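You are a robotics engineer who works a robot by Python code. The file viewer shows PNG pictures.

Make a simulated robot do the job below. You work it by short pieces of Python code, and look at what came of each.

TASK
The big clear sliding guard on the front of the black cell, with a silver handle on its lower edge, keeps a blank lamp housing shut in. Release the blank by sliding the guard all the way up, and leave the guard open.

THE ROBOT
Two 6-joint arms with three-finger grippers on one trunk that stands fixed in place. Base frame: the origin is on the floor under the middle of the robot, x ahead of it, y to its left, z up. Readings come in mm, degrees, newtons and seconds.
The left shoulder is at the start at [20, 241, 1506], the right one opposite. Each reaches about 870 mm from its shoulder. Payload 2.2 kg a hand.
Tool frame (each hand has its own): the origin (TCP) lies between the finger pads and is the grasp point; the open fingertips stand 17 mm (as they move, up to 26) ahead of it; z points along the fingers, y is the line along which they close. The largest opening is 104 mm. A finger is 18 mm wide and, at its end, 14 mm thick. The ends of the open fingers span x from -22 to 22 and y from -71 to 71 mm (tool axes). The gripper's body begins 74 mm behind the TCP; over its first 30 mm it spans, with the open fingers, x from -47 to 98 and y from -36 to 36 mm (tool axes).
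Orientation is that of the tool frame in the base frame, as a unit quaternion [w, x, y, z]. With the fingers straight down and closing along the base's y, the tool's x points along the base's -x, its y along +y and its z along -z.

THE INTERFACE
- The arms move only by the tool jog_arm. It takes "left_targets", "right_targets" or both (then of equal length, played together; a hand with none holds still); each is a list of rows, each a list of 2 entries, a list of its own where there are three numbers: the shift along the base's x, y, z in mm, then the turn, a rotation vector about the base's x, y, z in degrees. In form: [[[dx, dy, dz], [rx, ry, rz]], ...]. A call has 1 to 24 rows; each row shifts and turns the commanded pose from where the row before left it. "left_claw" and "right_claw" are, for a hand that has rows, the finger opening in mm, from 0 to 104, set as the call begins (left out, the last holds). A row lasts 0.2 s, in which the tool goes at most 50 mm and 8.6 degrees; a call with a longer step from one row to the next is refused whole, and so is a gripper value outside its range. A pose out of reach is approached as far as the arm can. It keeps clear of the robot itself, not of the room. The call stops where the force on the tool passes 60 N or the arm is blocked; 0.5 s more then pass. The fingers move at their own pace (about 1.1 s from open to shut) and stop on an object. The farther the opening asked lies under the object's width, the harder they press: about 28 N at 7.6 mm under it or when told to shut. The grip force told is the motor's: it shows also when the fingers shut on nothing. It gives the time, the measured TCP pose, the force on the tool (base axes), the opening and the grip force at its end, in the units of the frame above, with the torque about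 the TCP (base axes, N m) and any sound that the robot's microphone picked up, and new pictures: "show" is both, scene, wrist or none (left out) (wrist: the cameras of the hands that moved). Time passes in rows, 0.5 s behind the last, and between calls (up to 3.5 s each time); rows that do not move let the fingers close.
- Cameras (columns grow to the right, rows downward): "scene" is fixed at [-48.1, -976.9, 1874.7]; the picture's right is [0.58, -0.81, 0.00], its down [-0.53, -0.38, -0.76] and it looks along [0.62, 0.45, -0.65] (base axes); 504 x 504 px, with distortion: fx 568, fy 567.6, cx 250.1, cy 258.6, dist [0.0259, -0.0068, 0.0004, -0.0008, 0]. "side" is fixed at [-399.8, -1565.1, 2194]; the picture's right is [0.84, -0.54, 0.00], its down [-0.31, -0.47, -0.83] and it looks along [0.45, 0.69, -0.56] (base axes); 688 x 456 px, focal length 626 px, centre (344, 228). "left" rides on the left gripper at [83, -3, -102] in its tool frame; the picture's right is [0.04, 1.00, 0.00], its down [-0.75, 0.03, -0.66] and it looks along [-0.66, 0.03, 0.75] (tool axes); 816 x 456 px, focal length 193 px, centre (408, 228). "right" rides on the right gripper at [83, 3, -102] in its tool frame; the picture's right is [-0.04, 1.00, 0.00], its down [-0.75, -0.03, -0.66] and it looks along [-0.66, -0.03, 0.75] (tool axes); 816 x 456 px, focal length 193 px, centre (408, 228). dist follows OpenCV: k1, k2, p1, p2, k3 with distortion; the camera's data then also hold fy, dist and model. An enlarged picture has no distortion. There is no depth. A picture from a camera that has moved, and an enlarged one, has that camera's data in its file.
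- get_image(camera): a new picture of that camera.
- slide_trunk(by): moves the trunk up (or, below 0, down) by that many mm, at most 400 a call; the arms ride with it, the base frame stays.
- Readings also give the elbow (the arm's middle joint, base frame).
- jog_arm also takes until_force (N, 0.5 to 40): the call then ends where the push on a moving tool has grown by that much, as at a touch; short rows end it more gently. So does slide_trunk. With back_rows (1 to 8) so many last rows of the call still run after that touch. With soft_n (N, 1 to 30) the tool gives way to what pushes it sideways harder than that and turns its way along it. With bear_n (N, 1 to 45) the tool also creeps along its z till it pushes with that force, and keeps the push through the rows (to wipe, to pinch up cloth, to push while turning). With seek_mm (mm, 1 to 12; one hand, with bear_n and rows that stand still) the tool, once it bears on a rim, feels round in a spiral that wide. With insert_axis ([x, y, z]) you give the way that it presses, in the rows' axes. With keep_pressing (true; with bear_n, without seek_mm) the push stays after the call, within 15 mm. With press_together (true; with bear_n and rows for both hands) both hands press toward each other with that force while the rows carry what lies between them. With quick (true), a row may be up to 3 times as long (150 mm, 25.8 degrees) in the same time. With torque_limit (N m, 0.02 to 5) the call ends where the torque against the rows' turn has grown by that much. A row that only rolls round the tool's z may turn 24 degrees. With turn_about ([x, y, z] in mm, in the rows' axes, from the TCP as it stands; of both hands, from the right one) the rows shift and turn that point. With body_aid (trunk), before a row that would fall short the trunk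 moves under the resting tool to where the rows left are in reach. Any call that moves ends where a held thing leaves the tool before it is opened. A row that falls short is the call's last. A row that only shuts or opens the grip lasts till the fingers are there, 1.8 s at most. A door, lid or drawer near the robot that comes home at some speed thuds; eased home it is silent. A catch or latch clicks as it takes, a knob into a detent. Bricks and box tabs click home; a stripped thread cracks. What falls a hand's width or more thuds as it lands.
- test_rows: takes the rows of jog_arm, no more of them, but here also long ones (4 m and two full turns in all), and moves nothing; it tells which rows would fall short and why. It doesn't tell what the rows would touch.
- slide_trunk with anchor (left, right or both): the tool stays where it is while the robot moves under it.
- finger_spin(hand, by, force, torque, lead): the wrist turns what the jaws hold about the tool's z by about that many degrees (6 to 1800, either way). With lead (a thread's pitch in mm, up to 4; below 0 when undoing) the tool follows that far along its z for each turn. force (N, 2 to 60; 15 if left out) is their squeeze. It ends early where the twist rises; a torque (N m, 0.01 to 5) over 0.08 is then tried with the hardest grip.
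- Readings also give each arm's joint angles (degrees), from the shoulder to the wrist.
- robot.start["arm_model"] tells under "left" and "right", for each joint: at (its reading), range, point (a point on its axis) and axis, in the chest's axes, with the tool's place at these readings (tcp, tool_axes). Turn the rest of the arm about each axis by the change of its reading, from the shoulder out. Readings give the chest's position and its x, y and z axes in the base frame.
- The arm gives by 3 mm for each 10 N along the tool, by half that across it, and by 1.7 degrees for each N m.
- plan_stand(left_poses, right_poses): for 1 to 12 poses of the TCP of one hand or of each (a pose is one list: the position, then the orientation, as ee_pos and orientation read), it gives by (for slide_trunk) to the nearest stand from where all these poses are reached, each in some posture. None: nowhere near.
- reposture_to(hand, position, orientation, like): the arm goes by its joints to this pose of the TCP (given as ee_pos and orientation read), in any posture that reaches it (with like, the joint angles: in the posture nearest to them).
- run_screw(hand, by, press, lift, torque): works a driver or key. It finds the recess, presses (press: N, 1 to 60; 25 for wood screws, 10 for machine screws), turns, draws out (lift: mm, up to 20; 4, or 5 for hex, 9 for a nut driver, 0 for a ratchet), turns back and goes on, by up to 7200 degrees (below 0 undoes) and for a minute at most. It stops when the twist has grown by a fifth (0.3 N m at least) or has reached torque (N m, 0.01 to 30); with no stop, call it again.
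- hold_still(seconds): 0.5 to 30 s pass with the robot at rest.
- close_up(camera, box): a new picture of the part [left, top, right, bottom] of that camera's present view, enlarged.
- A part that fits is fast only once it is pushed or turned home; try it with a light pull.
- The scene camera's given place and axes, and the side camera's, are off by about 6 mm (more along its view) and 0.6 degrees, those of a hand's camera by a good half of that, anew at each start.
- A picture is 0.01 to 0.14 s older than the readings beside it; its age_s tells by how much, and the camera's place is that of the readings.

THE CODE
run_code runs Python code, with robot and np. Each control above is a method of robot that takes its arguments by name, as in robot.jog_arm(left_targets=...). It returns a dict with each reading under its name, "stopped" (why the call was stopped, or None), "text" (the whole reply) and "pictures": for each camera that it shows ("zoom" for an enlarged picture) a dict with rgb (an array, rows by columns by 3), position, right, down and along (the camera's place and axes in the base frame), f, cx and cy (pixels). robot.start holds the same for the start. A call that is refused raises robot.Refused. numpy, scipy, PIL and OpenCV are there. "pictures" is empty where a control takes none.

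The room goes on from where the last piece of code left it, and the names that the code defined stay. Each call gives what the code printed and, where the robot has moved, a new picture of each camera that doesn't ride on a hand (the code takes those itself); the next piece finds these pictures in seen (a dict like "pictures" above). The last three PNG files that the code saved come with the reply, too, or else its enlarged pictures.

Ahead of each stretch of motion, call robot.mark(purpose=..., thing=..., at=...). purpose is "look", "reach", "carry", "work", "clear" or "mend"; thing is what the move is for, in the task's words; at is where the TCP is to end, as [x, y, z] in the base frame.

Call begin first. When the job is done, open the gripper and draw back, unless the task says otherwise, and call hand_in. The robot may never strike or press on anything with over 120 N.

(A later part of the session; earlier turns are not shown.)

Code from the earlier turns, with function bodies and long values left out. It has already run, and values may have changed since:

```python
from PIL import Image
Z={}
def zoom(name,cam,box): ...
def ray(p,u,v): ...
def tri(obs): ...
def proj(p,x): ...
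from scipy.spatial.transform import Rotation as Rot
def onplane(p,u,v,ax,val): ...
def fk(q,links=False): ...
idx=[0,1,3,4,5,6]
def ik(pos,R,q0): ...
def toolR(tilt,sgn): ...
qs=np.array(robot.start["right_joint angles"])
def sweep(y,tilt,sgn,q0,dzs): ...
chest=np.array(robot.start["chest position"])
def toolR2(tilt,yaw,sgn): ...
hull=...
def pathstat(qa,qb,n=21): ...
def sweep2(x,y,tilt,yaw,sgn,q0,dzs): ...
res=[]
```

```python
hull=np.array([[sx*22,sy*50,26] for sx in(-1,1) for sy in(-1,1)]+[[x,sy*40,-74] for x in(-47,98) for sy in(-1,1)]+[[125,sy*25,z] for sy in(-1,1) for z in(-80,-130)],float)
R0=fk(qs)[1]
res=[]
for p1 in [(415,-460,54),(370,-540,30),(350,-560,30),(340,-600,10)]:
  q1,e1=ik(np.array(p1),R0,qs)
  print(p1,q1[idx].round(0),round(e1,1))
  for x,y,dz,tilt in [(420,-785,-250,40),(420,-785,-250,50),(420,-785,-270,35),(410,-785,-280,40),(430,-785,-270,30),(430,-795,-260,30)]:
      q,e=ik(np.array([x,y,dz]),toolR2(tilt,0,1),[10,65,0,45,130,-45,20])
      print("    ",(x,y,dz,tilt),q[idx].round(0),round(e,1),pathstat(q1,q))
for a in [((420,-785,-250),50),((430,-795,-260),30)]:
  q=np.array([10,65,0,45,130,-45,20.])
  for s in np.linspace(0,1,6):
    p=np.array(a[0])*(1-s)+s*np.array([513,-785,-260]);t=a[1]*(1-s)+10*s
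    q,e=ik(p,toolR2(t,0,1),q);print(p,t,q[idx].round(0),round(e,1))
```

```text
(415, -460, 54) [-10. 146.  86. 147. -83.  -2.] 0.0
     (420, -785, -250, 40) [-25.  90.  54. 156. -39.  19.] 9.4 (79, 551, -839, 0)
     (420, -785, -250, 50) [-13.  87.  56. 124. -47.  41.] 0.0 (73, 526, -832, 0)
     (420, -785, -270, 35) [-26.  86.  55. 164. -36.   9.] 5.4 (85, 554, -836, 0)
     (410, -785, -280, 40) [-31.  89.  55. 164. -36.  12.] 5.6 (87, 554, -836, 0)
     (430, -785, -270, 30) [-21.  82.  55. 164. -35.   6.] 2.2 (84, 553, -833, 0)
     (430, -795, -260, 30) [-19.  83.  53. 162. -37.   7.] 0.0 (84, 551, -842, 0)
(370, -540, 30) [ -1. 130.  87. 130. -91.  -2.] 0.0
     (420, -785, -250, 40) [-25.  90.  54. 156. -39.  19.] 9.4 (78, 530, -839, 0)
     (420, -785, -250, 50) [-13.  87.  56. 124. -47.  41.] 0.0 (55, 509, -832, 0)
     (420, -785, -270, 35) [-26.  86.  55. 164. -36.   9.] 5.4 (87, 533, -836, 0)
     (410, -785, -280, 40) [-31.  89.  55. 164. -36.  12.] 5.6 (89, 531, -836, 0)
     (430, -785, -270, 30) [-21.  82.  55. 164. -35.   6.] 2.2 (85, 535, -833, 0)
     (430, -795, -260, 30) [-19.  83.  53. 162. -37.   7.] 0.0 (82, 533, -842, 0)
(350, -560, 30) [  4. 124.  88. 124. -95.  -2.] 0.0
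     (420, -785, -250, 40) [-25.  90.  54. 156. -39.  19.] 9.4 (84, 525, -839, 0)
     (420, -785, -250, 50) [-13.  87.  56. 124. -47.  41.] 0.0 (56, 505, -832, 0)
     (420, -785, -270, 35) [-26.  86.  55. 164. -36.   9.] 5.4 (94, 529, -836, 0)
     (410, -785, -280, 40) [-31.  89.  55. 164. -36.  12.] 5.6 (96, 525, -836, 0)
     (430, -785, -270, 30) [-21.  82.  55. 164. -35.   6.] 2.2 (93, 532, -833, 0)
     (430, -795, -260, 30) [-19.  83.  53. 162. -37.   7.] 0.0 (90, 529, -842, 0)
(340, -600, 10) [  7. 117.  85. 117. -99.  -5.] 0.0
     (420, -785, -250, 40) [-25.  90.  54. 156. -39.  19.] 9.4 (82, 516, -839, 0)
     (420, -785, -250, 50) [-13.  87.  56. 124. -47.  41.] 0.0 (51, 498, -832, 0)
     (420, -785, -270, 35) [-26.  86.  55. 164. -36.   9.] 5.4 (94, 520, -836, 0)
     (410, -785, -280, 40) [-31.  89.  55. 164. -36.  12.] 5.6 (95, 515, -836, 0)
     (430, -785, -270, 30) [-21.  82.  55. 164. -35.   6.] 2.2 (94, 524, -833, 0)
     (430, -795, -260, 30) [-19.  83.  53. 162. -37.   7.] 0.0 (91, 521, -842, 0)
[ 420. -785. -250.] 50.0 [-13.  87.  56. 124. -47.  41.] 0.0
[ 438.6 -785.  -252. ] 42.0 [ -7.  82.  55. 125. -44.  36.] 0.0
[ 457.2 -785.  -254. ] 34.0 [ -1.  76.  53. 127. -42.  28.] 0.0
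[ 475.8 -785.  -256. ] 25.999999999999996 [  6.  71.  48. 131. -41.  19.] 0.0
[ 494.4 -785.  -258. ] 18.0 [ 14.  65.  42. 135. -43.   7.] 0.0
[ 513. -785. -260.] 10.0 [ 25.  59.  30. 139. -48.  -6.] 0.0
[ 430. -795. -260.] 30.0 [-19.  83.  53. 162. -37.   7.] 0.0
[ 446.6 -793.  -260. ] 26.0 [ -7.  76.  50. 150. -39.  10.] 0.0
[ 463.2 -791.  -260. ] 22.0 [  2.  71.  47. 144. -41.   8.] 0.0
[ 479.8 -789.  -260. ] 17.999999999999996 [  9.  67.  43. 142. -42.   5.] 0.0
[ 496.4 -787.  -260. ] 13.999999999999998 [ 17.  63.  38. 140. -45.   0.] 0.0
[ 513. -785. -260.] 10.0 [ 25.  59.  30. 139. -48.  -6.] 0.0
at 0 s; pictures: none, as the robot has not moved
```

```python
hull=np.array([[sx*22,sy*71,26] for sx in(-1,1) for sy in(-1,1)]+[[x,sy*40,-74] for x in(-47,98) for sy in(-1,1)]+[[125,sy*25,z] for sy in(-1,1) for z in(-80,-130)],float)
for x,y,dz,tilt in [(420,-800,-270,50),(410,-805,-280,50),(400,-810,-290,50),(410,-800,-290,45),(400,-800,-300,50),(390,-805,-300,55)]:
    q,e=ik(np.array([x,y,dz]),toolR2(tilt,0,1),[10,65,0,45,130,-45,20])
    print((x,y,dz,tilt),q[idx].round(0),round(e,1),pathstat(qs,q))
def quat(R):
    q=Rot.from_matrix(R).as_quat();return [float(v) for v in np.r_[q[3],q[:3]]]
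print(robot.plan_stand(right_poses=[[513,-785,795]+quat(toolR2(15,0,1))])["text"])
# control panel on the right of the cell
zoom("b2","right",[0,120,260,230])
zoom("b3","left",[0,120,120,190])
```

```text
(420, -800, -270, 50) [  8.  76.  48. 103. -58.  40.] 0.0 (114, 508, -850, 0)
(410, -805, -280, 50) [  6.  76.  47. 107. -57.  38.] 0.0 (114, 510, -855, 0)
(400, -810, -290, 50) [  4.  76.  46. 109. -56.  35.] 0.0 (116, 510, -860, 0)
(410, -800, -290, 45) [ -6.  78.  50. 123. -48.  31.] 0.0 (96, 530, -847, 0)
(400, -800, -300, 50) [ -3.  77.  49. 114. -52.  36.] 0.0 (102, 521, -848, 0)
(390, -805, -300, 55) [  3.  76.  47. 105. -58.  39.] 0.0 (115, 506, -855, 0)
by: -500.0
b2 (456, 816, 3) {'position': array([ 332.9, -458.2, 1663.5]), 'right': array([4.070e-02, 9.992e-01, 4.000e-04]), 'down': array([ 0.7534, -0.0309,  0.6567]), 'along': array([ 0.6563, -0.0264, -0.7541]), 'f': 605.4, 'cx': 1280.5, 'cy': 394.3, 'age_s': 0.016}
b3 (456, 816, 3) {'position': array([ 183.3,  327.7, 1565. ]), 'right': array([-3.980e-02,  9.992e-01,  3.000e-04]), 'down': array([0.7523, 0.0297, 0.6583]), 'along': array([ 0.6577,  0.0264, -0.7528]), 'f': 1256.7, 'cx': 2657.8, 'cy': 703.5, 'age_s': 0.048}
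at 0 s; pictures: scene, side, b2.png, b3.png
```

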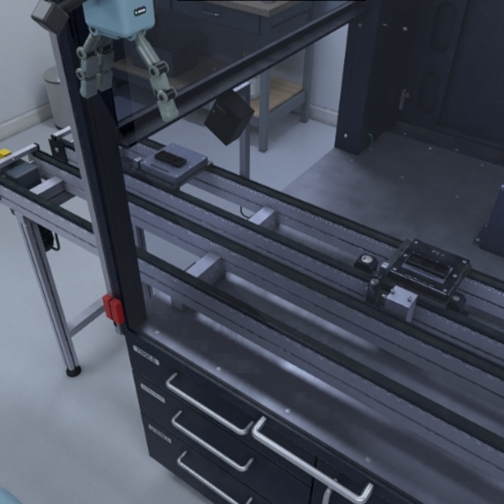

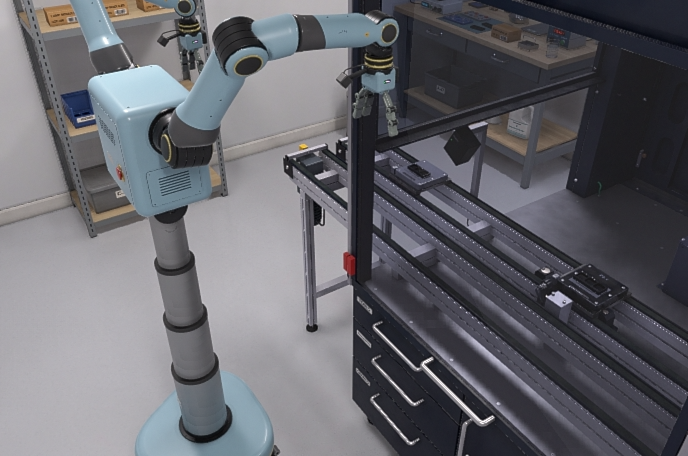

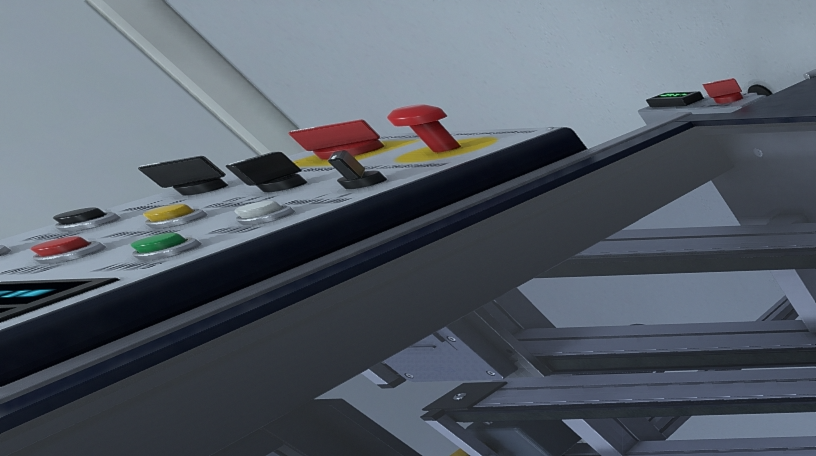

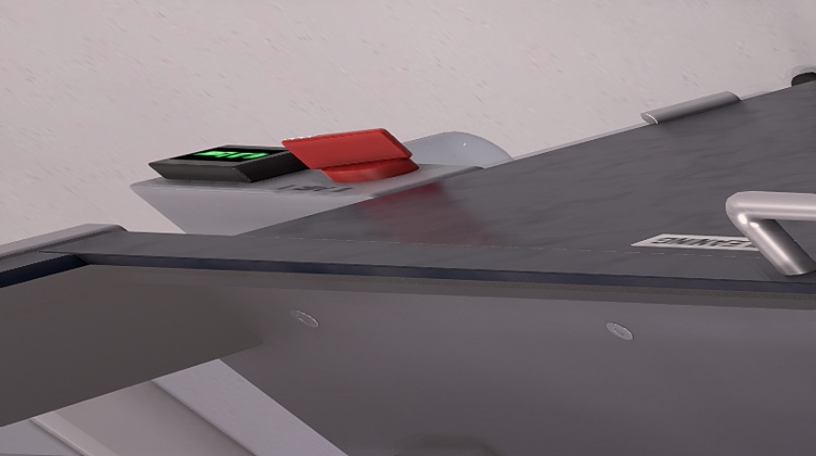

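```python
def show(r):
    print(r["stopped"]); 
    for k in ["time_s","right_ee_pos","right_orientation","right_ft_force","right_ft_torque","right_width","right_grip_force","right_joint angles","chest position","trunk travel left (down, up)"]:
        if k in r: print(" ",k,r[k])
Rt=toolR2(52,0,1)
q,e=ik(np.array([415,-800,-268]),Rt,[10,65,0,45,130,-45,20]);print(q.round(0),e,pathstat(qs,q))
robot.mark(purpose="reach",thing="silver handle of the sliding guard",at=[513,-785,795])
r=robot.reposture_to(hand="right",position=[415,-800,1238],orientation=quat(Rt),like=[float(v) for v in q])
print(r["text"])
p=robot.get_image(camera="right")["pictures"]["right"];Z["r1"]=p;Image.fromarray(p["rgb"]).save("r1.png")
```

```text
[  8.  76.   0.  49. 102. -59.  42.] 2.971810020753068e-13 (113, 505, -850, 0)
time_s: 2.9
left_ee_pos: [265.8, 331.0, 1462.1]
left_orientation: [0.0, -0.001, 1.0, 0.001]
left_ft_force: [-0.5, -1.2, 0.6]
left_ft_torque: [-0.01, 0.04, -0.01]
left_width: 104.0
left_grip_force: 0.1
left_joint angles: [12.8, 140.7, 0.0, 134.7, -41.8, 68.0, -151.3]
left_elbow: [-8.6, 456.7, 1773.0]
right_ee_pos: [414.1, -800.6, 1238.1]
right_orientation: [0.23, 0.669, 0.668, 0.231]
right_ft_force: [0.2, -0.7, 0.0]
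right_ft_torque: [0.0, 0.0, 0.01]
right_width: 104.0
right_grip_force: 0.1
right_joint angles: [7.7, 76.4, 0.0, 48.7, 102.2, -59.2, 41.7]
right_elbow: [58.9, -577.9, 1429.2]
trunk travel left (down, up): [-698.0, 44.0]
chest position: [-0.2, 0.5, 1505.8]
chest axes: [[1.0, 0.0, -0.0007], [0.0, 1.0, 0.0001], [0.0007, -0.0001, 1.0]]
at 3 s; pictures: scene, side, r1.png
```

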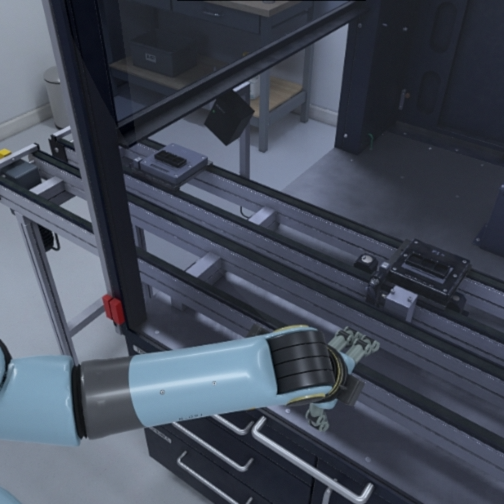

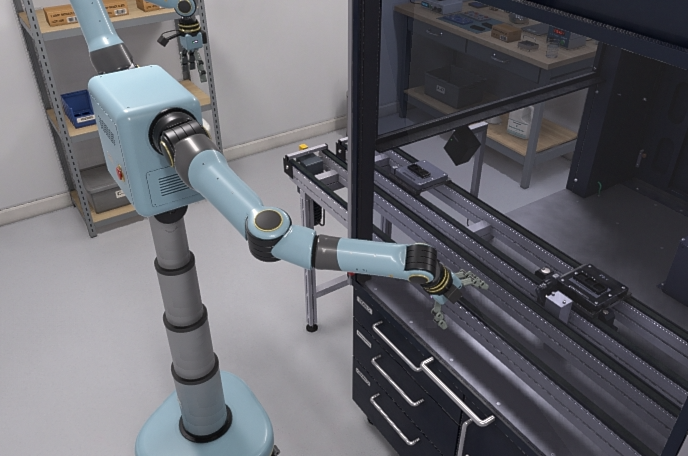

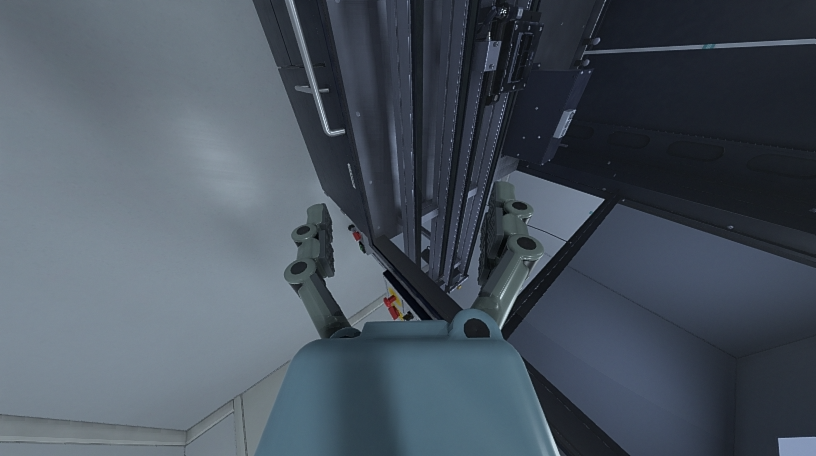

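```python
zoom("r1z","right",[270,60,400,160])
robot.mark(purpose="reach",thing="silver handle of the sliding guard",at=[513,-785,795])
r=robot.slide_trunk(by=-380);show(r)
p=robot.get_image(camera="right")["pictures"]["right"];Z["r2"]=p;Image.fromarray(p["rgb"]).save("r2.png")
print({k:v for k,v in p.items() if k!="rgb"})
```

```text
r1z (456, 816, 3) {'position': array([ 355.8, -716.6, 1321.2]), 'right': array([ 0.7881, -0.0431,  0.614 ]), 'down': array([-0.4289, -0.7539,  0.4976]), 'along': array([ 0.4416, -0.6555, -0.6126]), 'f': 879.7, 'cx': 740.9, 'cy': 766.1, 'age_s': 0.03}
None
  time_s 8.1
  right_ee_pos [414.8, -800.8, 849.0]
  right_orientation [0.223, 0.672, 0.669, 0.223]
  right_ft_force [1.2, -0.1, 0.8]
  right_ft_torque [0.02, -0.02, -0.01]
  right_width 104.0
  right_grip_force 0.0
  right_joint angles [-19.8, 90.8, 0.0, 52.9, 139.4, -45.2, 32.1]
  chest position [26.6, -0.9, 1127.9]
  trunk travel left (down, up) [-318.0, 424.0]
{'position': array([ 359.1, -717.8,  932.6]), 'right': array([ 0.8003, -0.0428,  0.598 ]), 'down': array([-0.4198, -0.7522,  0.508 ]), 'along': array([ 0.4281, -0.6576, -0.6199]), 'f': 192.9, 'cx': 408.0, 'cy': 228.0, 'age_s': 0.038}
at 8 s; pictures: scene, side, r1z.png, r2.png
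```

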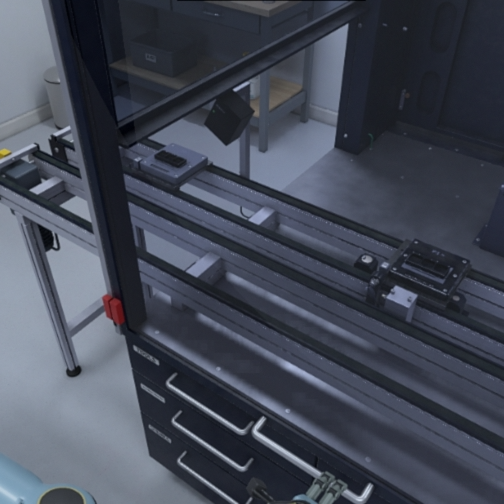

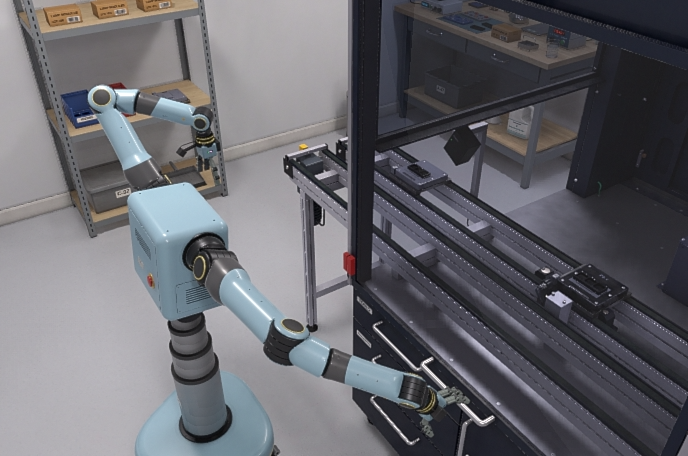

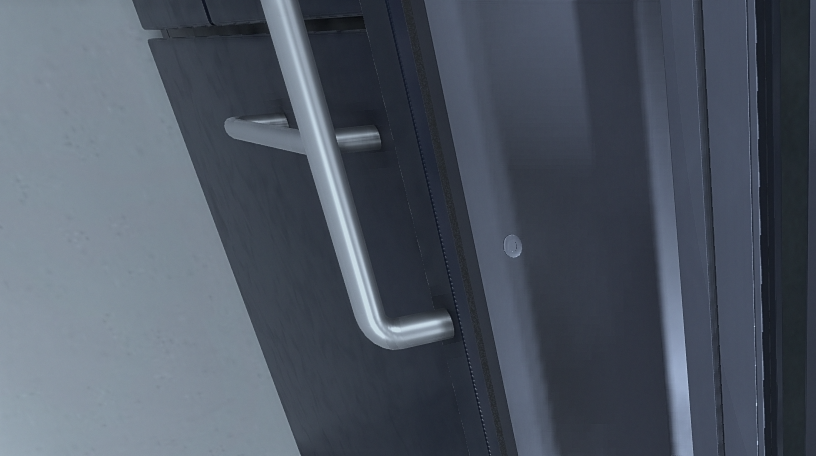

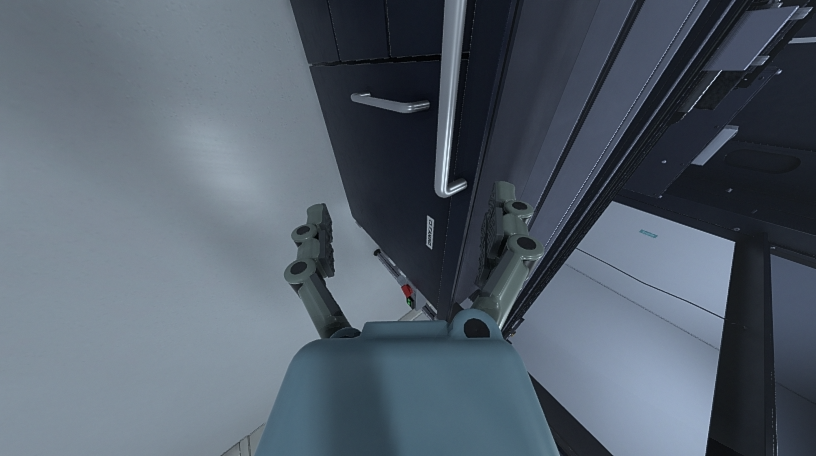

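```python
print(r["text"])
zoom("r2z","right",[380,130,520,220])
zoom("r2y","right",[360,0,560,140])
```

```text
time_s: 8.1
left_ee_pos: [265.4, 330.9, 1083.1]
left_orientation: [0.001, -0.001, 1.0, 0.001]
left_ft_force: [0.0, 0.8, -0.4]
left_ft_torque: [0.01, -0.02, 0.01]
left_width: 104.0
left_grip_force: 0.0
left_joint angles: [25.2, 134.3, 0.0, 138.8, -44.8, 73.7, -145.9]
left_elbow: [-6.5, 486.7, 1361.9]
right_ee_pos: [414.8, -800.8, 849.0]
right_orientation: [0.223, 0.672, 0.669, 0.223]
right_ft_force: [1.2, -0.1, 0.8]
right_ft_torque: [0.02, -0.02, -0.01]
right_width: 104.0
right_grip_force: 0.0
right_joint angles: [-19.8, 90.8, 0.0, 52.9, 139.4, -45.2, 32.1]
right_elbow: [77.6, -583.9, 1117.5]
trunk travel left (down, up): [-318.0, 424.0]
chest position: [26.6, -0.9, 1127.9]
chest axes: [[0.9946, 0.0001, -0.1034], [0.0, 1.0, 0.0002], [0.1034, -0.0002, 0.9946]]
r2z (456, 816, 3) {'position': array([ 359.1, -717.8,  932.6]), 'right': array([ 0.8003, -0.0428,  0.598 ]), 'down': array([-0.4198, -0.7522,  0.508 ]), 'along': array([ 0.4281, -0.6576, -0.6199]), 'f': 977.4, 'cx': 195.2, 'cy': 496.5, 'age_s': 0.038}
r2y (456, 816, 3) {'position': array([ 359.1, -717.8,  932.6]), 'right': array([ 0.8003, -0.0428,  0.598 ]), 'down': array([-0.4198, -0.7522,  0.508 ]), 'along': array([ 0.4281, -0.6576, -0.6199]), 'f': 628.3, 'cx': 238.6, 'cy': 742.6, 'age_s': 0.038}
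at 8 s; pictures: r2z.png, r2y.png
```

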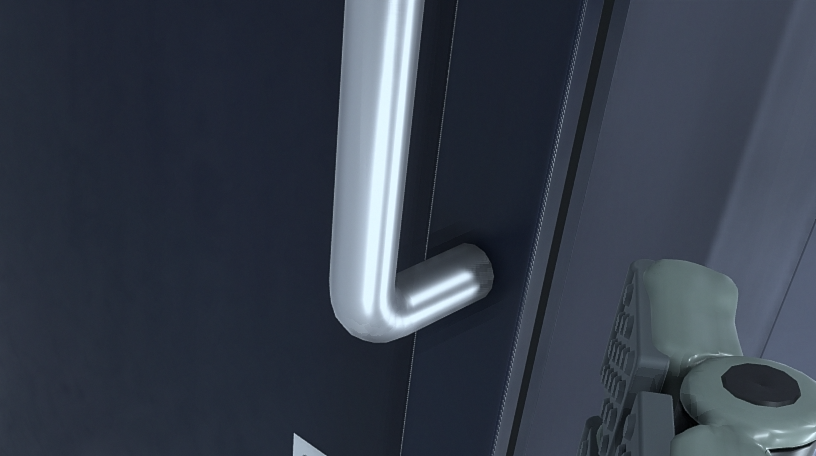

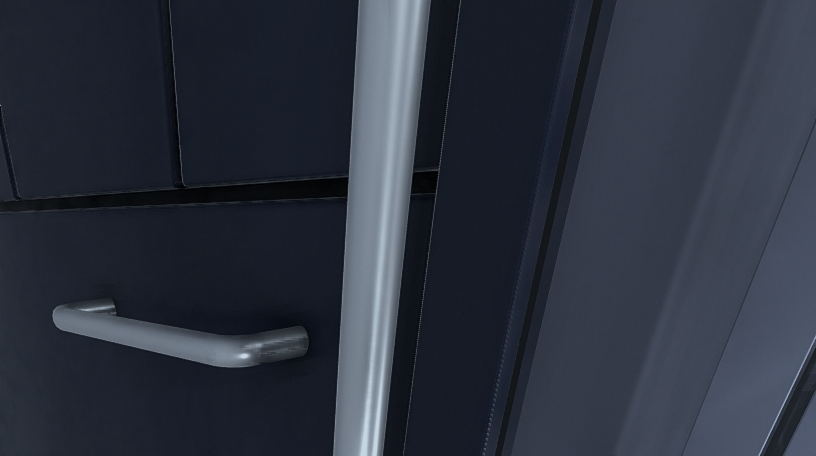

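```python
print("footR",tri([(Z["r1z"],447,323),(Z["r2z"],478,268)]),tri([(Z["r1z"],447,323),(Z["r2z"],478,268),(Z["zr"],91,269)]))
def plane(p,a,b):
    o,d1=ray(p,*a);_,d2=ray(p,*b);n=np.cross(d1,d2);n/=np.linalg.norm(n);return n,n@o
P1=plane(Z["r1z"],(281,0),(365,300));P2=plane(Z["r2z"],(384,0),(364,270));P3=plane(Z["r2y"],(394.5,0),(358,455));P4=plane(Z["zr"],(110,211),(370,202))
for Ps in ([P1,P2],[P1,P3],[P4,P2],[P4,P3]):
  for y in(-700,-785):
    A=np.array([[n[0],n[2]] for n,_ in Ps]);b=np.array([c-n[1]*y for n,c in Ps])
    print(y,np.linalg.lstsq(A,b,rcond=None)[0].round(1))
X=np.array([513,-790,795.]);u,v=proj(Z["r2z"],X);print(u,v)
dist=(X-Z["r2z"]["position"])@Z["r2z"]["along"];print("dia",np.interp(v,[0,270],[78,66])*dist/Z["r2z"]["f"])
```

```text
footR (array([ 553.7, -846.3,  786.8]), [1.3, 1.3]) (array([ 557.4, -849. ,  784.3]), [3.3, 1.6, 3.5])
-700 [514.5 783.3]
-785 [512.6 785.6]
-700 [514.2 784.5]
-785 [512.6 785.8]
-700 [520.  778.1]
-785 [518.8 779.6]
-700 [519.8 779.2]
-785 [518.8 779.8]
411.53664602938994 101.9260196198008
dia 14.933144133278768
at 8 s; pictures: none, as the robot has not moved
```

```python
def Rof(r):
    w,x,y,z=r["right_orientation"];return Rot.from_quat([x,y,z,w]).as_matrix()
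def ikw(r,pos,R,q0):
    C=np.array(r["chest axes"]).T;c=np.array(r["chest position"])
    return ik(C.T@(np.array(pos)-c),C.T@R,q0)
def rows_to(p0,R0,p1,R1,n,ease=True):
    t=np.linspace(0,1,n+1);s=(0.5*(3*t**2-2*t**3)+0.5*t) if ease else t
    rv=np.degrees(Rot.from_matrix(R1@R0.T).as_rotvec());d=np.array(p1,float)-np.array(p0,float)
    return [[(d*k).round(2).tolist(),(rv*k).round(3).tolist()] for k in np.diff(s)]
st=r
C=np.array(st["chest axes"]).T;c=np.array(st["chest position"])
pp,RR=fk(st["right_joint angles"]);print("model check",(C@pp+c).round(1),st["right_ee_pos"])
Rg=toolR2(20,0,1);bar=np.array([513,-780,785.5]);G=bar-3*Rg[:,2];PRE=bar-55*Rg[:,2]+[0,-6,0]
print(G,PRE)
for P in(PRE,G):
    q,e=ikw(st,P,Rg,[10,65,0,45,130,-45,20]);print(q[idx].round(0),round(e,1))
rows1=rows_to(st["right_ee_pos"],Rof(st),PRE,Rg,7);rows2=rows_to(PRE,Rg,G,Rg,5)
print(robot.test_rows(right_targets=rows1+rows2)["text"])
```

```text
model check [ 415.  -800.7  848.2] [414.8, -800.8, 849.0]
[ 510.18092214 -780.          786.52606043] [ 461.31690586 -786.          804.31110788]
[  4.  66.  43. 155. -42.  -6.] 0.0
[ 28.  57.  27. 132. -49.  -5.] 0.0
every row is in reach
at 8 s; pictures: scene, side
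```

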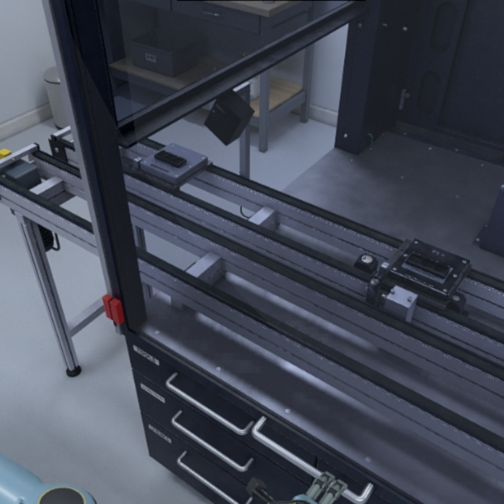

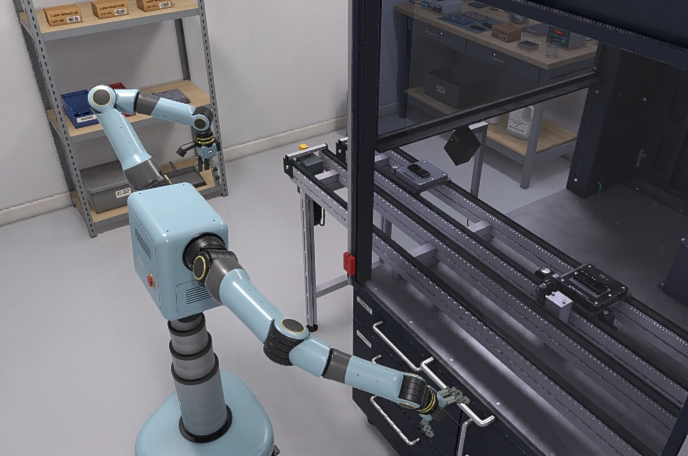

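```python
bar=np.array([513,-783,785.5]);G=bar-3*Rg[:,2];PRE=bar-55*Rg[:,2]+[0,-5,0]
rows1=rows_to(st["right_ee_pos"],Rof(st),PRE,Rg,8)
robot.mark(purpose="reach",thing="silver handle of the sliding guard",at=G.round(0).tolist())
r=robot.jog_arm(right_targets=rows1,right_claw=44,show="wrist");show(r);st=r
p=r["pictures"]["right"];Z["r3"]=p;Image.fromarray(p["rgb"]).save("r3.png")
zoom("r3z","right",[320,90,520,270])
```

```text
None
  time_s 10.1
  right_ee_pos [463.6, -787.0, 803.0]
  right_orientation [0.404, 0.578, 0.583, 0.402]
  right_ft_force [-0.5, 0.8, -0.2]
  right_ft_torque [0.0, 0.01, 0.01]
  right_width 44.0
  right_grip_force 0.2
  right_joint angles [4.6, 66.2, 0.0, 42.6, 153.9, -42.7, -5.5]
  chest position [26.9, 0.1, 1126.3]
  trunk travel left (down, up) [-318.0, 424.0]
r3z (456, 816, 3) {'position': array([ 368.7, -704.3,  841. ]), 'right': array([ 0.3478, -0.0353,  0.9369]), 'down': array([-0.6244, -0.7541,  0.2033]), 'along': array([ 0.6993, -0.6558, -0.2843]), 'f': 488.7, 'cx': 377.6, 'cy': 349.6, 'age_s': 0.016}
at 10 s; pictures: scene, side, r3.png, r3z.png
```

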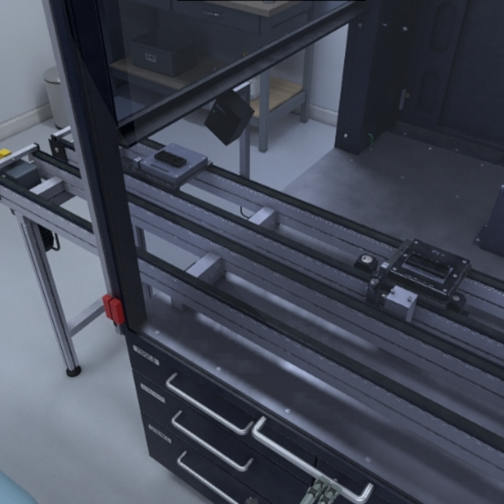

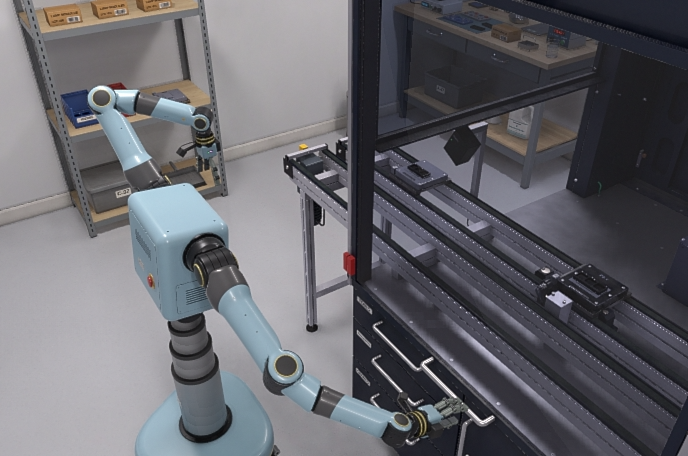

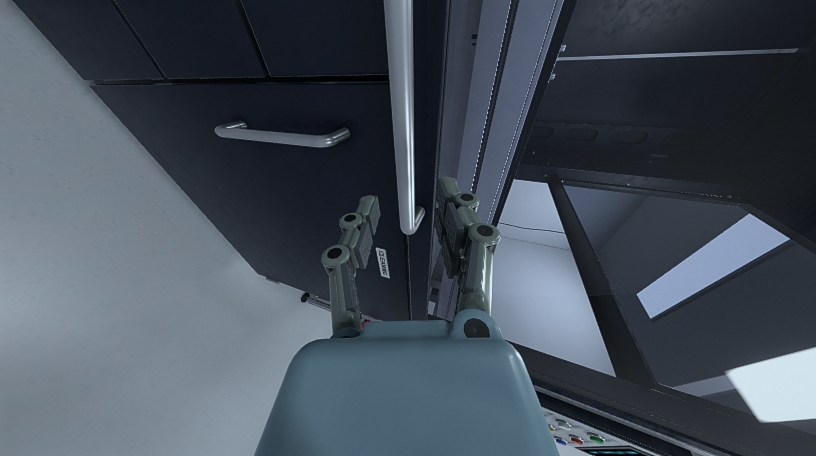

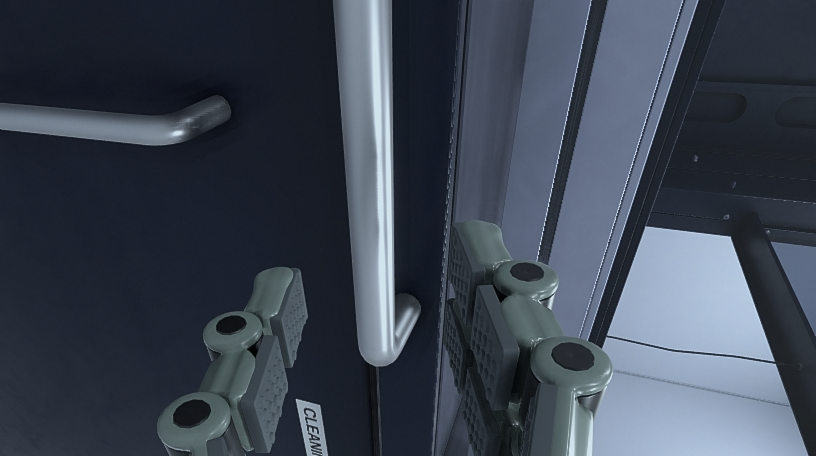

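```python
P5=plane(Z["r3z"],(362.5,0),(376.5,330))
for Ps in ([P1,P5],[P2,P5],[P1,P2,P5]):
    y=-783
    A=np.array([[n[0],n[2]] for n,_ in Ps]);b=np.array([c-n[1]*y for n,c in Ps])
    print(y,np.linalg.lstsq(A,b,rcond=None)[0].round(1))
print(tri([(Z["r1z"],447,323),(Z["r2z"],478,268),(Z["r3z"],406,307)]))
```

```text
-783 [513.7 782.2]
-783 [518.  780.4]
-783 [514.  782.8]
(array([ 556.1, -847.7,  782.6]), [1.6, 2.4, 1.5])
at 10 s; pictures: none, as the robot has not moved
```

```python
bar=np.array([515,-783,782.]);G=bar-3*Rg[:,2]
robot.mark(purpose="reach",thing="silver handle of the sliding guard",at=G.round(0).tolist())
rows2=rows_to(PRE,Rg,G,Rg,6)
r=robot.jog_arm(right_targets=rows2,until_force=8);show(r)
if r["stopped"] is None:
    r=robot.jog_arm(right_targets=[[[0,0,0],[0,0,0]]],right_claw=0,show="wrist");show(r)
st=r
zoom("r4z","right",[320,110,520,290])
```

```text
None
  time_s 12.8
  right_ee_pos [512.2, -782.4, 780.6]
  right_orientation [0.403, 0.579, 0.583, 0.402]
  right_ft_force [0.3, -0.5, -0.1]
  right_ft_torque [0.02, 0.0, -0.02]
  right_width 44.0
  right_grip_force 0.1
  right_joint angles [33.9, 56.3, 0.0, 19.8, 127.9, -52.2, -7.1]
  chest position [27.0, 0.0, 1126.3]
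  trunk travel left (down, up) [-318.0, 424.0]
None
  time_s 13.8
  right_ee_pos [512.5, -784.3, 783.1]
  right_orientation [0.406, 0.578, 0.58, 0.405]
  right_ft_force [3.6, -2.3, 4.7]
  right_ft_torque [0.1, -0.03, -0.01]
  right_width 9.3
  right_grip_force 27.3
  right_joint angles [35.1, 56.2, 0.0, 18.6, 127.8, -52.8, -7.7]
  chest position [27.3, 0.3, 1126.3]
  trunk travel left (down, up) [-318.0, 424.0]
r4z (456, 816, 3) {'position': array([ 418.9, -700.9,  821.2]), 'right': array([ 0.3408, -0.0376,  0.9394]), 'down': array([-0.6248, -0.7557,  0.1963]), 'along': array([ 0.7025, -0.6538, -0.281 ]), 'f': 488.7, 'cx': 377.6, 'cy': 298.9, 'age_s': 0.021}
at 14 s; pictures: scene, side, r4z.png
```

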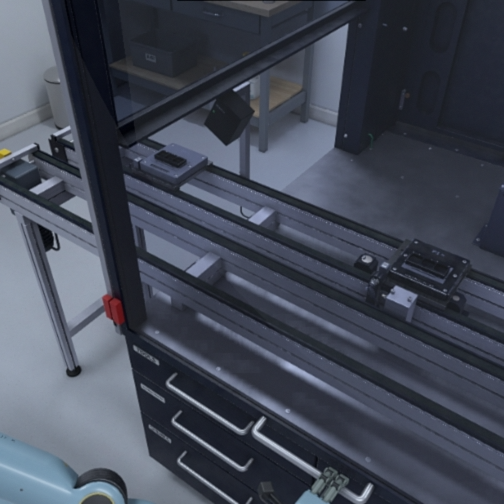

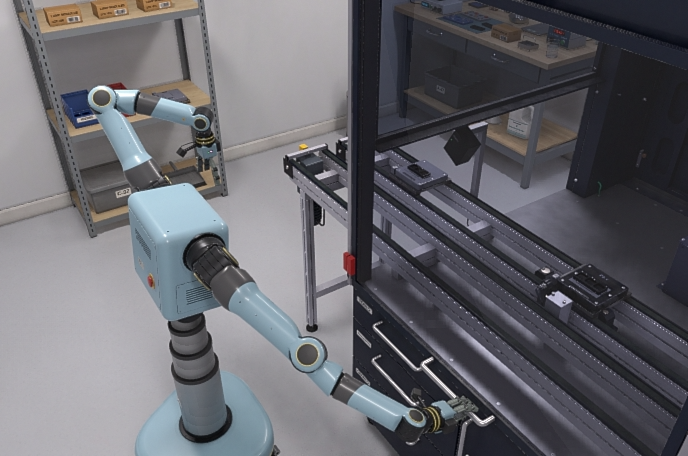

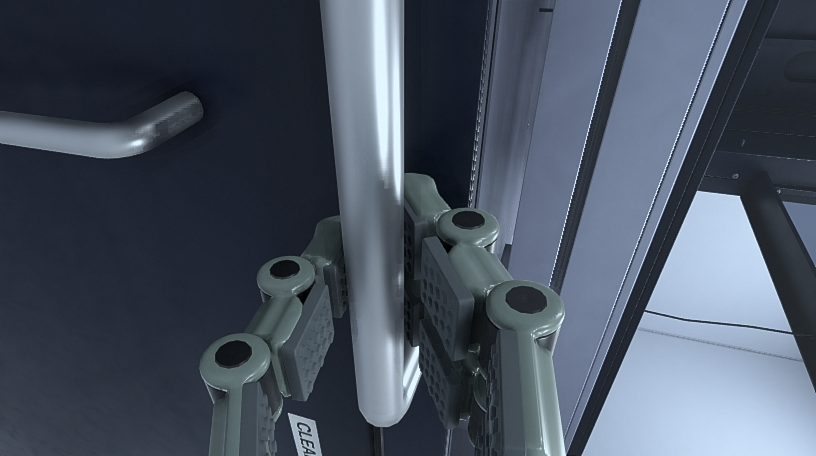

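```python
robot.mark(purpose="work",thing="sliding guard, by its silver handle",at=[512,-783,895])
rows=[[[0,0,14],[0,0,0]]]*8
print(robot.test_rows(right_targets=rows)["text"])
r=robot.jog_arm(right_targets=rows,until_force=35);show(r);st=r
print([l for l in r["text"].split("\n") if "sound" in l.lower()])
zoom("r5z","right",[320,110,520,290])
```

```text
every row is in reach
None
  time_s 18.7
  right_ee_pos [513.9, -783.1, 892.2]
  right_orientation [0.403, 0.581, 0.581, 0.403]
  right_ft_force [-1.4, 0.4, -12.1]
  right_ft_torque [0.04, 0.02, -0.21]
  right_width 9.3
  right_grip_force 27.2
  right_joint angles [10.3, 71.9, 0.0, 50.2, 140.7, -38.6, 12.8]
  chest position [27.5, -1.1, 1126.5]
  trunk travel left (down, up) [-318.0, 424.0]
[]
r5z (456, 816, 3) {'position': array([ 419.9, -700. ,  930. ]), 'right': array([ 0.348 , -0.0394,  0.9366]), 'down': array([-0.6248, -0.7546,  0.2005]), 'along': array([ 0.699 , -0.655 , -0.2872]), 'f': 488.7, 'cx': 377.6, 'cy': 298.9, 'age_s': 0.013}
at 19 s; pictures: scene, side, r5z.png
```

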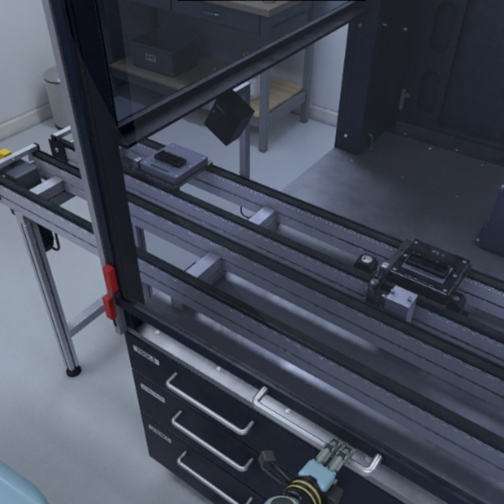

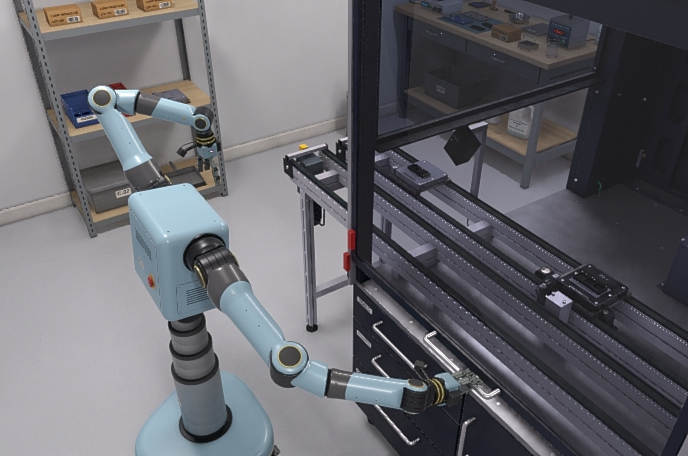

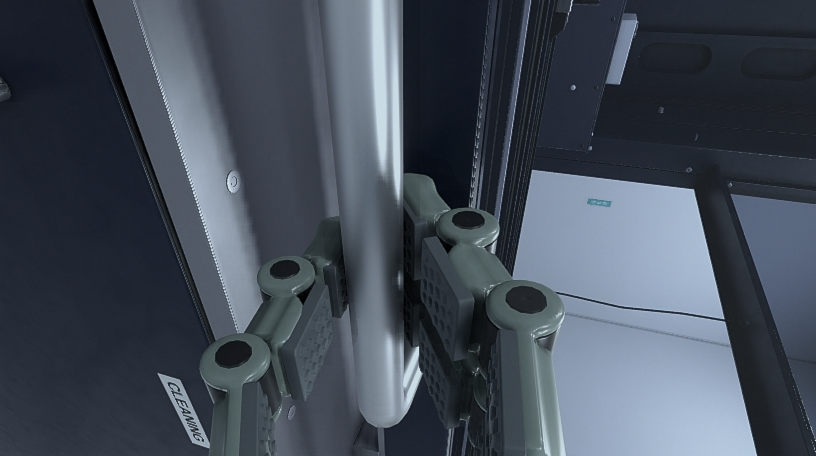

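```python
p=robot.get_image(camera="right")["pictures"]["right"];Z["r5"]=p;Image.fromarray(p["rgb"]).save("r5.png")
for z in (800,1200,1600,1850,2200,2600): print(z,proj(p,[560,-1260,z]).round(0))
zoom("r5y","right",[480,300,816,456])
```

```text
800 [388. 347.]
1200 [569. 422.]
1600 [903. 561.]
1850 [1305.  728.]
2200 [2839. 1366.]
2600 [-20767.  -8448.]
r5y (456, 816, 3) {'position': array([ 419.9, -700. ,  930. ]), 'right': array([ 0.348 , -0.0394,  0.9366]), 'down': array([-0.6248, -0.7546,  0.2005]), 'along': array([ 0.699 , -0.655 , -0.2872]), 'f': 468.5, 'cx': -174.9, 'cy': -97.7, 'age_s': 0.013}
at 19 s; pictures: r5.png, r5y.png
```

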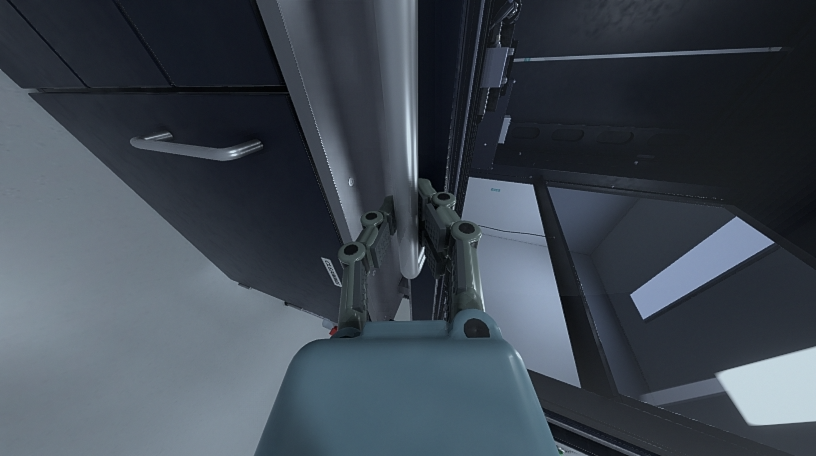

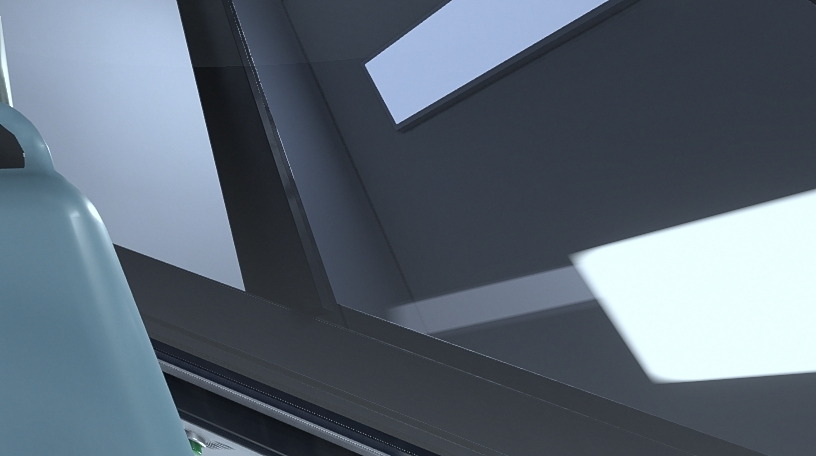

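```python
robot.mark(purpose="work",thing="sliding guard, by its silver handle",at=[513,-783,1292])
r=robot.slide_trunk(by=400,until_force=14);print(r["text"]);st=r
zoom("r6z","right",[320,110,520,290])
```

```text
time_s: 44.2
left_ee_pos: [268.5, 330.6, 1480.0]
left_orientation: [0.0, -0.001, 1.0, 0.001]
left_ft_force: [-0.3, 0.3, -0.6]
left_ft_torque: [0.02, -0.02, 0.01]
left_width: 104.0
left_grip_force: 0.1
left_joint angles: [12.8, 140.9, 0.0, 134.7, -41.7, 68.0, -151.4]
left_elbow: [-7.1, 457.1, 1792.8]
right_ee_pos: [513.8, -783.3, 1292.5]
right_orientation: [0.403, 0.579, 0.581, 0.405]
right_ft_force: [1.5, 2.2, -14.0]
right_ft_torque: [0.08, -0.04, -0.04]
right_width: 9.3
right_grip_force: 26.5
right_joint angles: [19.1, 65.6, 0.0, 43.3, 123.6, -44.0, 16.9]
right_elbow: [95.6, -554.6, 1399.7]
trunk travel left (down, up): [-718.0, 24.0]
chest position: [1.6, -2.5, 1525.2]
chest axes: [[1.0, 0.0001, -0.0015], [-0.0001, 1.0, 0.0012], [0.0015, -0.0012, 1.0]]
r6z (456, 816, 3) {'position': array([ 421.4, -701.2, 1329.7]), 'right': array([ 0.3472, -0.0412,  0.9369]), 'down': array([-0.6246, -0.7554,  0.1983]), 'along': array([ 0.6995, -0.654 , -0.2879]), 'f': 488.7, 'cx': 377.6, 'cy': 298.9, 'age_s': 0.039}
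at 44 s; pictures: scene, side, r6z.png
```

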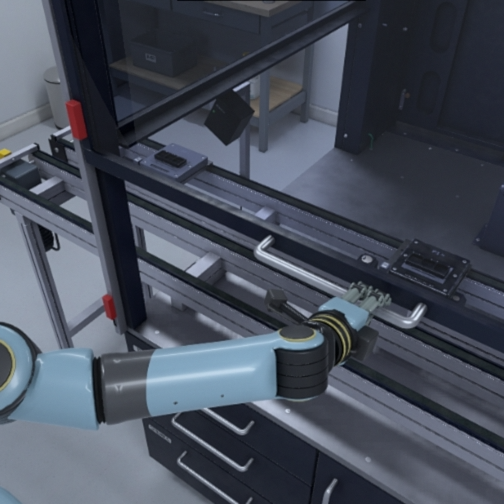

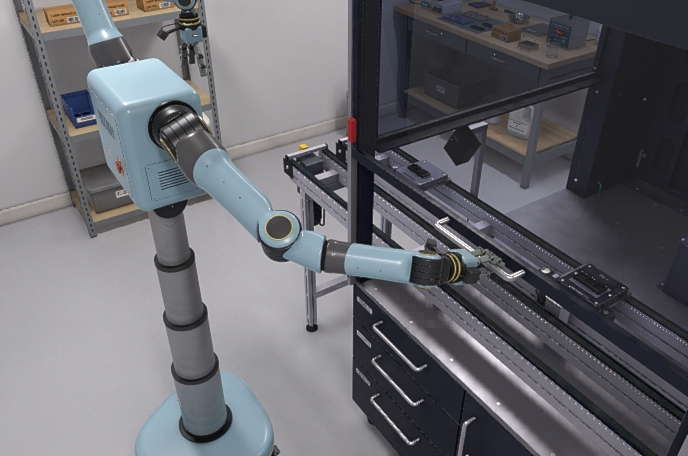

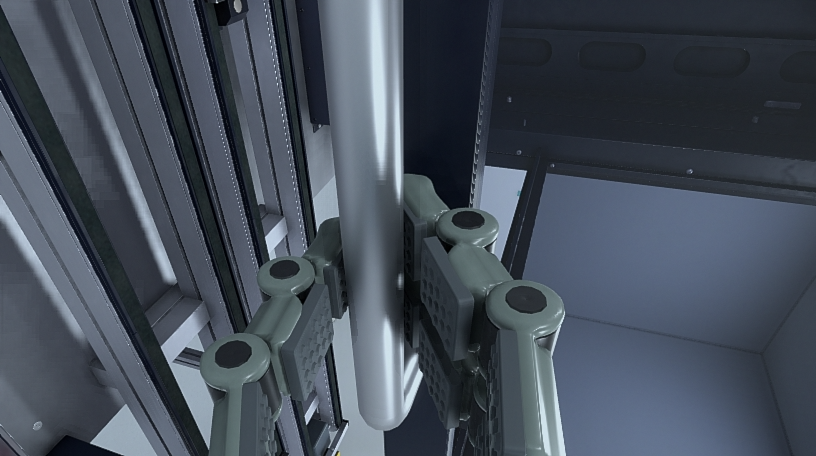

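```python
q=np.array(st["right_joint angles"])
for dz in range(0,461,30):
    q,e=ikw(st,np.array(st["right_ee_pos"])+[0,0,dz],Rof(st),q);print(dz,q[idx].round(0),round(e,1))
print(robot.test_rows(right_targets=[[[0,0,18],[0,0,0]]]*24)["text"])
```

```text
0 [ 19.  66.  44. 124. -44.  17.] 0.0
30 [ 17.  69.  48. 124. -43.  22.] 0.0
60 [ 16.  72.  50. 124. -43.  26.] 0.0
90 [ 16.  75.  52. 123. -43.  30.] 0.0
120 [ 18.  77.  54. 121. -44.  34.] 0.0
150 [ 22.  78.  54. 116. -47.  38.] 0.0
180 [ 28.  78.  54. 110. -51.  42.] 0.0
210 [ 37.  76.  53. 102. -56.  45.] 0.0
240 [ 47.  74.  52.  93. -62.  48.] 0.0
270 [ 58.  71.  49.  83. -69.  49.] 0.0
300 [ 69.  68.  46.  74. -74.  48.] 0.0
330 [ 80.  64.  42.  65. -79.  47.] 0.0
360 [ 92.  61.  35.  55. -82.  44.] 0.0
390 [106.  57.  26.  43. -82.  40.] 0.0
420 [123.  54.  11.  30. -78.  35.] 4.5
450 [126.  53.  11.  27. -79.  37.] 14.7
right hand would fall short: row 23, 24 (row 23: the arm is stretched; short by 10.0 mm and 0.0 degrees; no clear posture reaches the last pose from here; it does with the tool turned by [-7.0, -21.0, -20.0] degrees about the base axes; with body_aid the robot looks for a place from which the rows are in reach)
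at 44 s; pictures: scene, side
```

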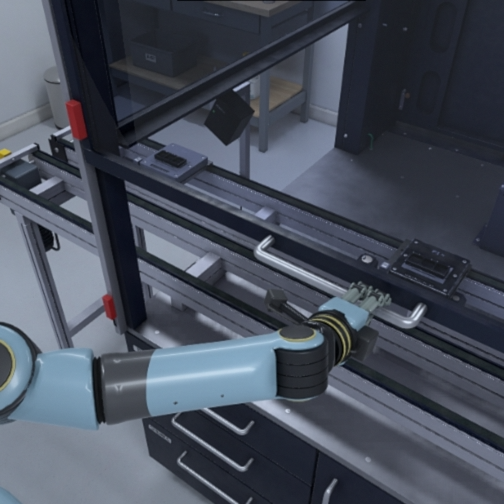

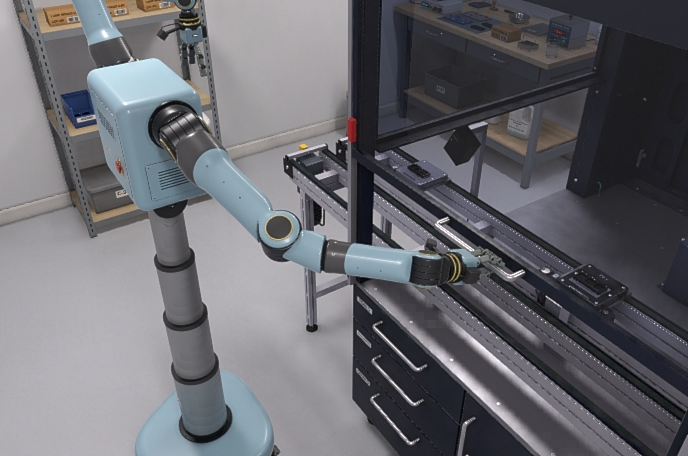

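```python
robot.mark(purpose="work",thing="sliding guard, up to its top stop",at=[513,-783,1652])
r=robot.jog_arm(right_targets=[[[0,0,15],[0,0,0]]]*24,until_force=12);print(r["text"]);st=r
zoom("r7z","right",[320,110,520,290])
```

```text
time_s: 59.1
left_ee_pos: [268.2, 330.0, 1482.7]
left_orientation: [0.0, -0.001, 1.0, 0.001]
left_ft_force: [0.4, 0.0, 0.3]
left_ft_torque: [0.02, 0.02, -0.03]
left_width: 104.0
left_grip_force: 0.0
left_joint angles: [12.9, 140.8, 0.0, 134.7, -41.6, 68.1, -151.4]
left_elbow: [-9.0, 453.6, 1790.1]
right_ee_pos: [514.8, -782.5, 1653.6]
right_orientation: [0.401, 0.58, 0.582, 0.405]
right_ft_force: [3.9, 5.2, -12.7]
right_ft_torque: [0.18, 0.01, 0.18]
right_width: 8.9
right_grip_force: 26.8
right_joint angles: [93.8, 60.6, 0.0, 34.0, 53.7, -82.2, 43.1]
right_elbow: [187.8, -540.3, 1568.6]
right joints allow a turn about the tool's z of: [130.0, -210.0]
trunk travel left (down, up): [-718.0, 24.0]
chest position: [3.5, -0.7, 1524.8]
chest axes: [[1.0, 0.0001, -0.0021], [-0.0001, 1.0, 0.0005], [0.0021, -0.0005, 1.0]]
r7z (456, 816, 3) {'position': array([ 420.3, -701.5, 1691.8]), 'right': array([ 0.3505, -0.0404,  0.9357]), 'down': array([-0.6202, -0.7587,  0.1995]), 'along': array([ 0.7018, -0.6502, -0.2909]), 'f': 488.7, 'cx': 377.6, 'cy': 298.9, 'age_s': 0.027}
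at 59 s; pictures: scene, side, r7z.png
```

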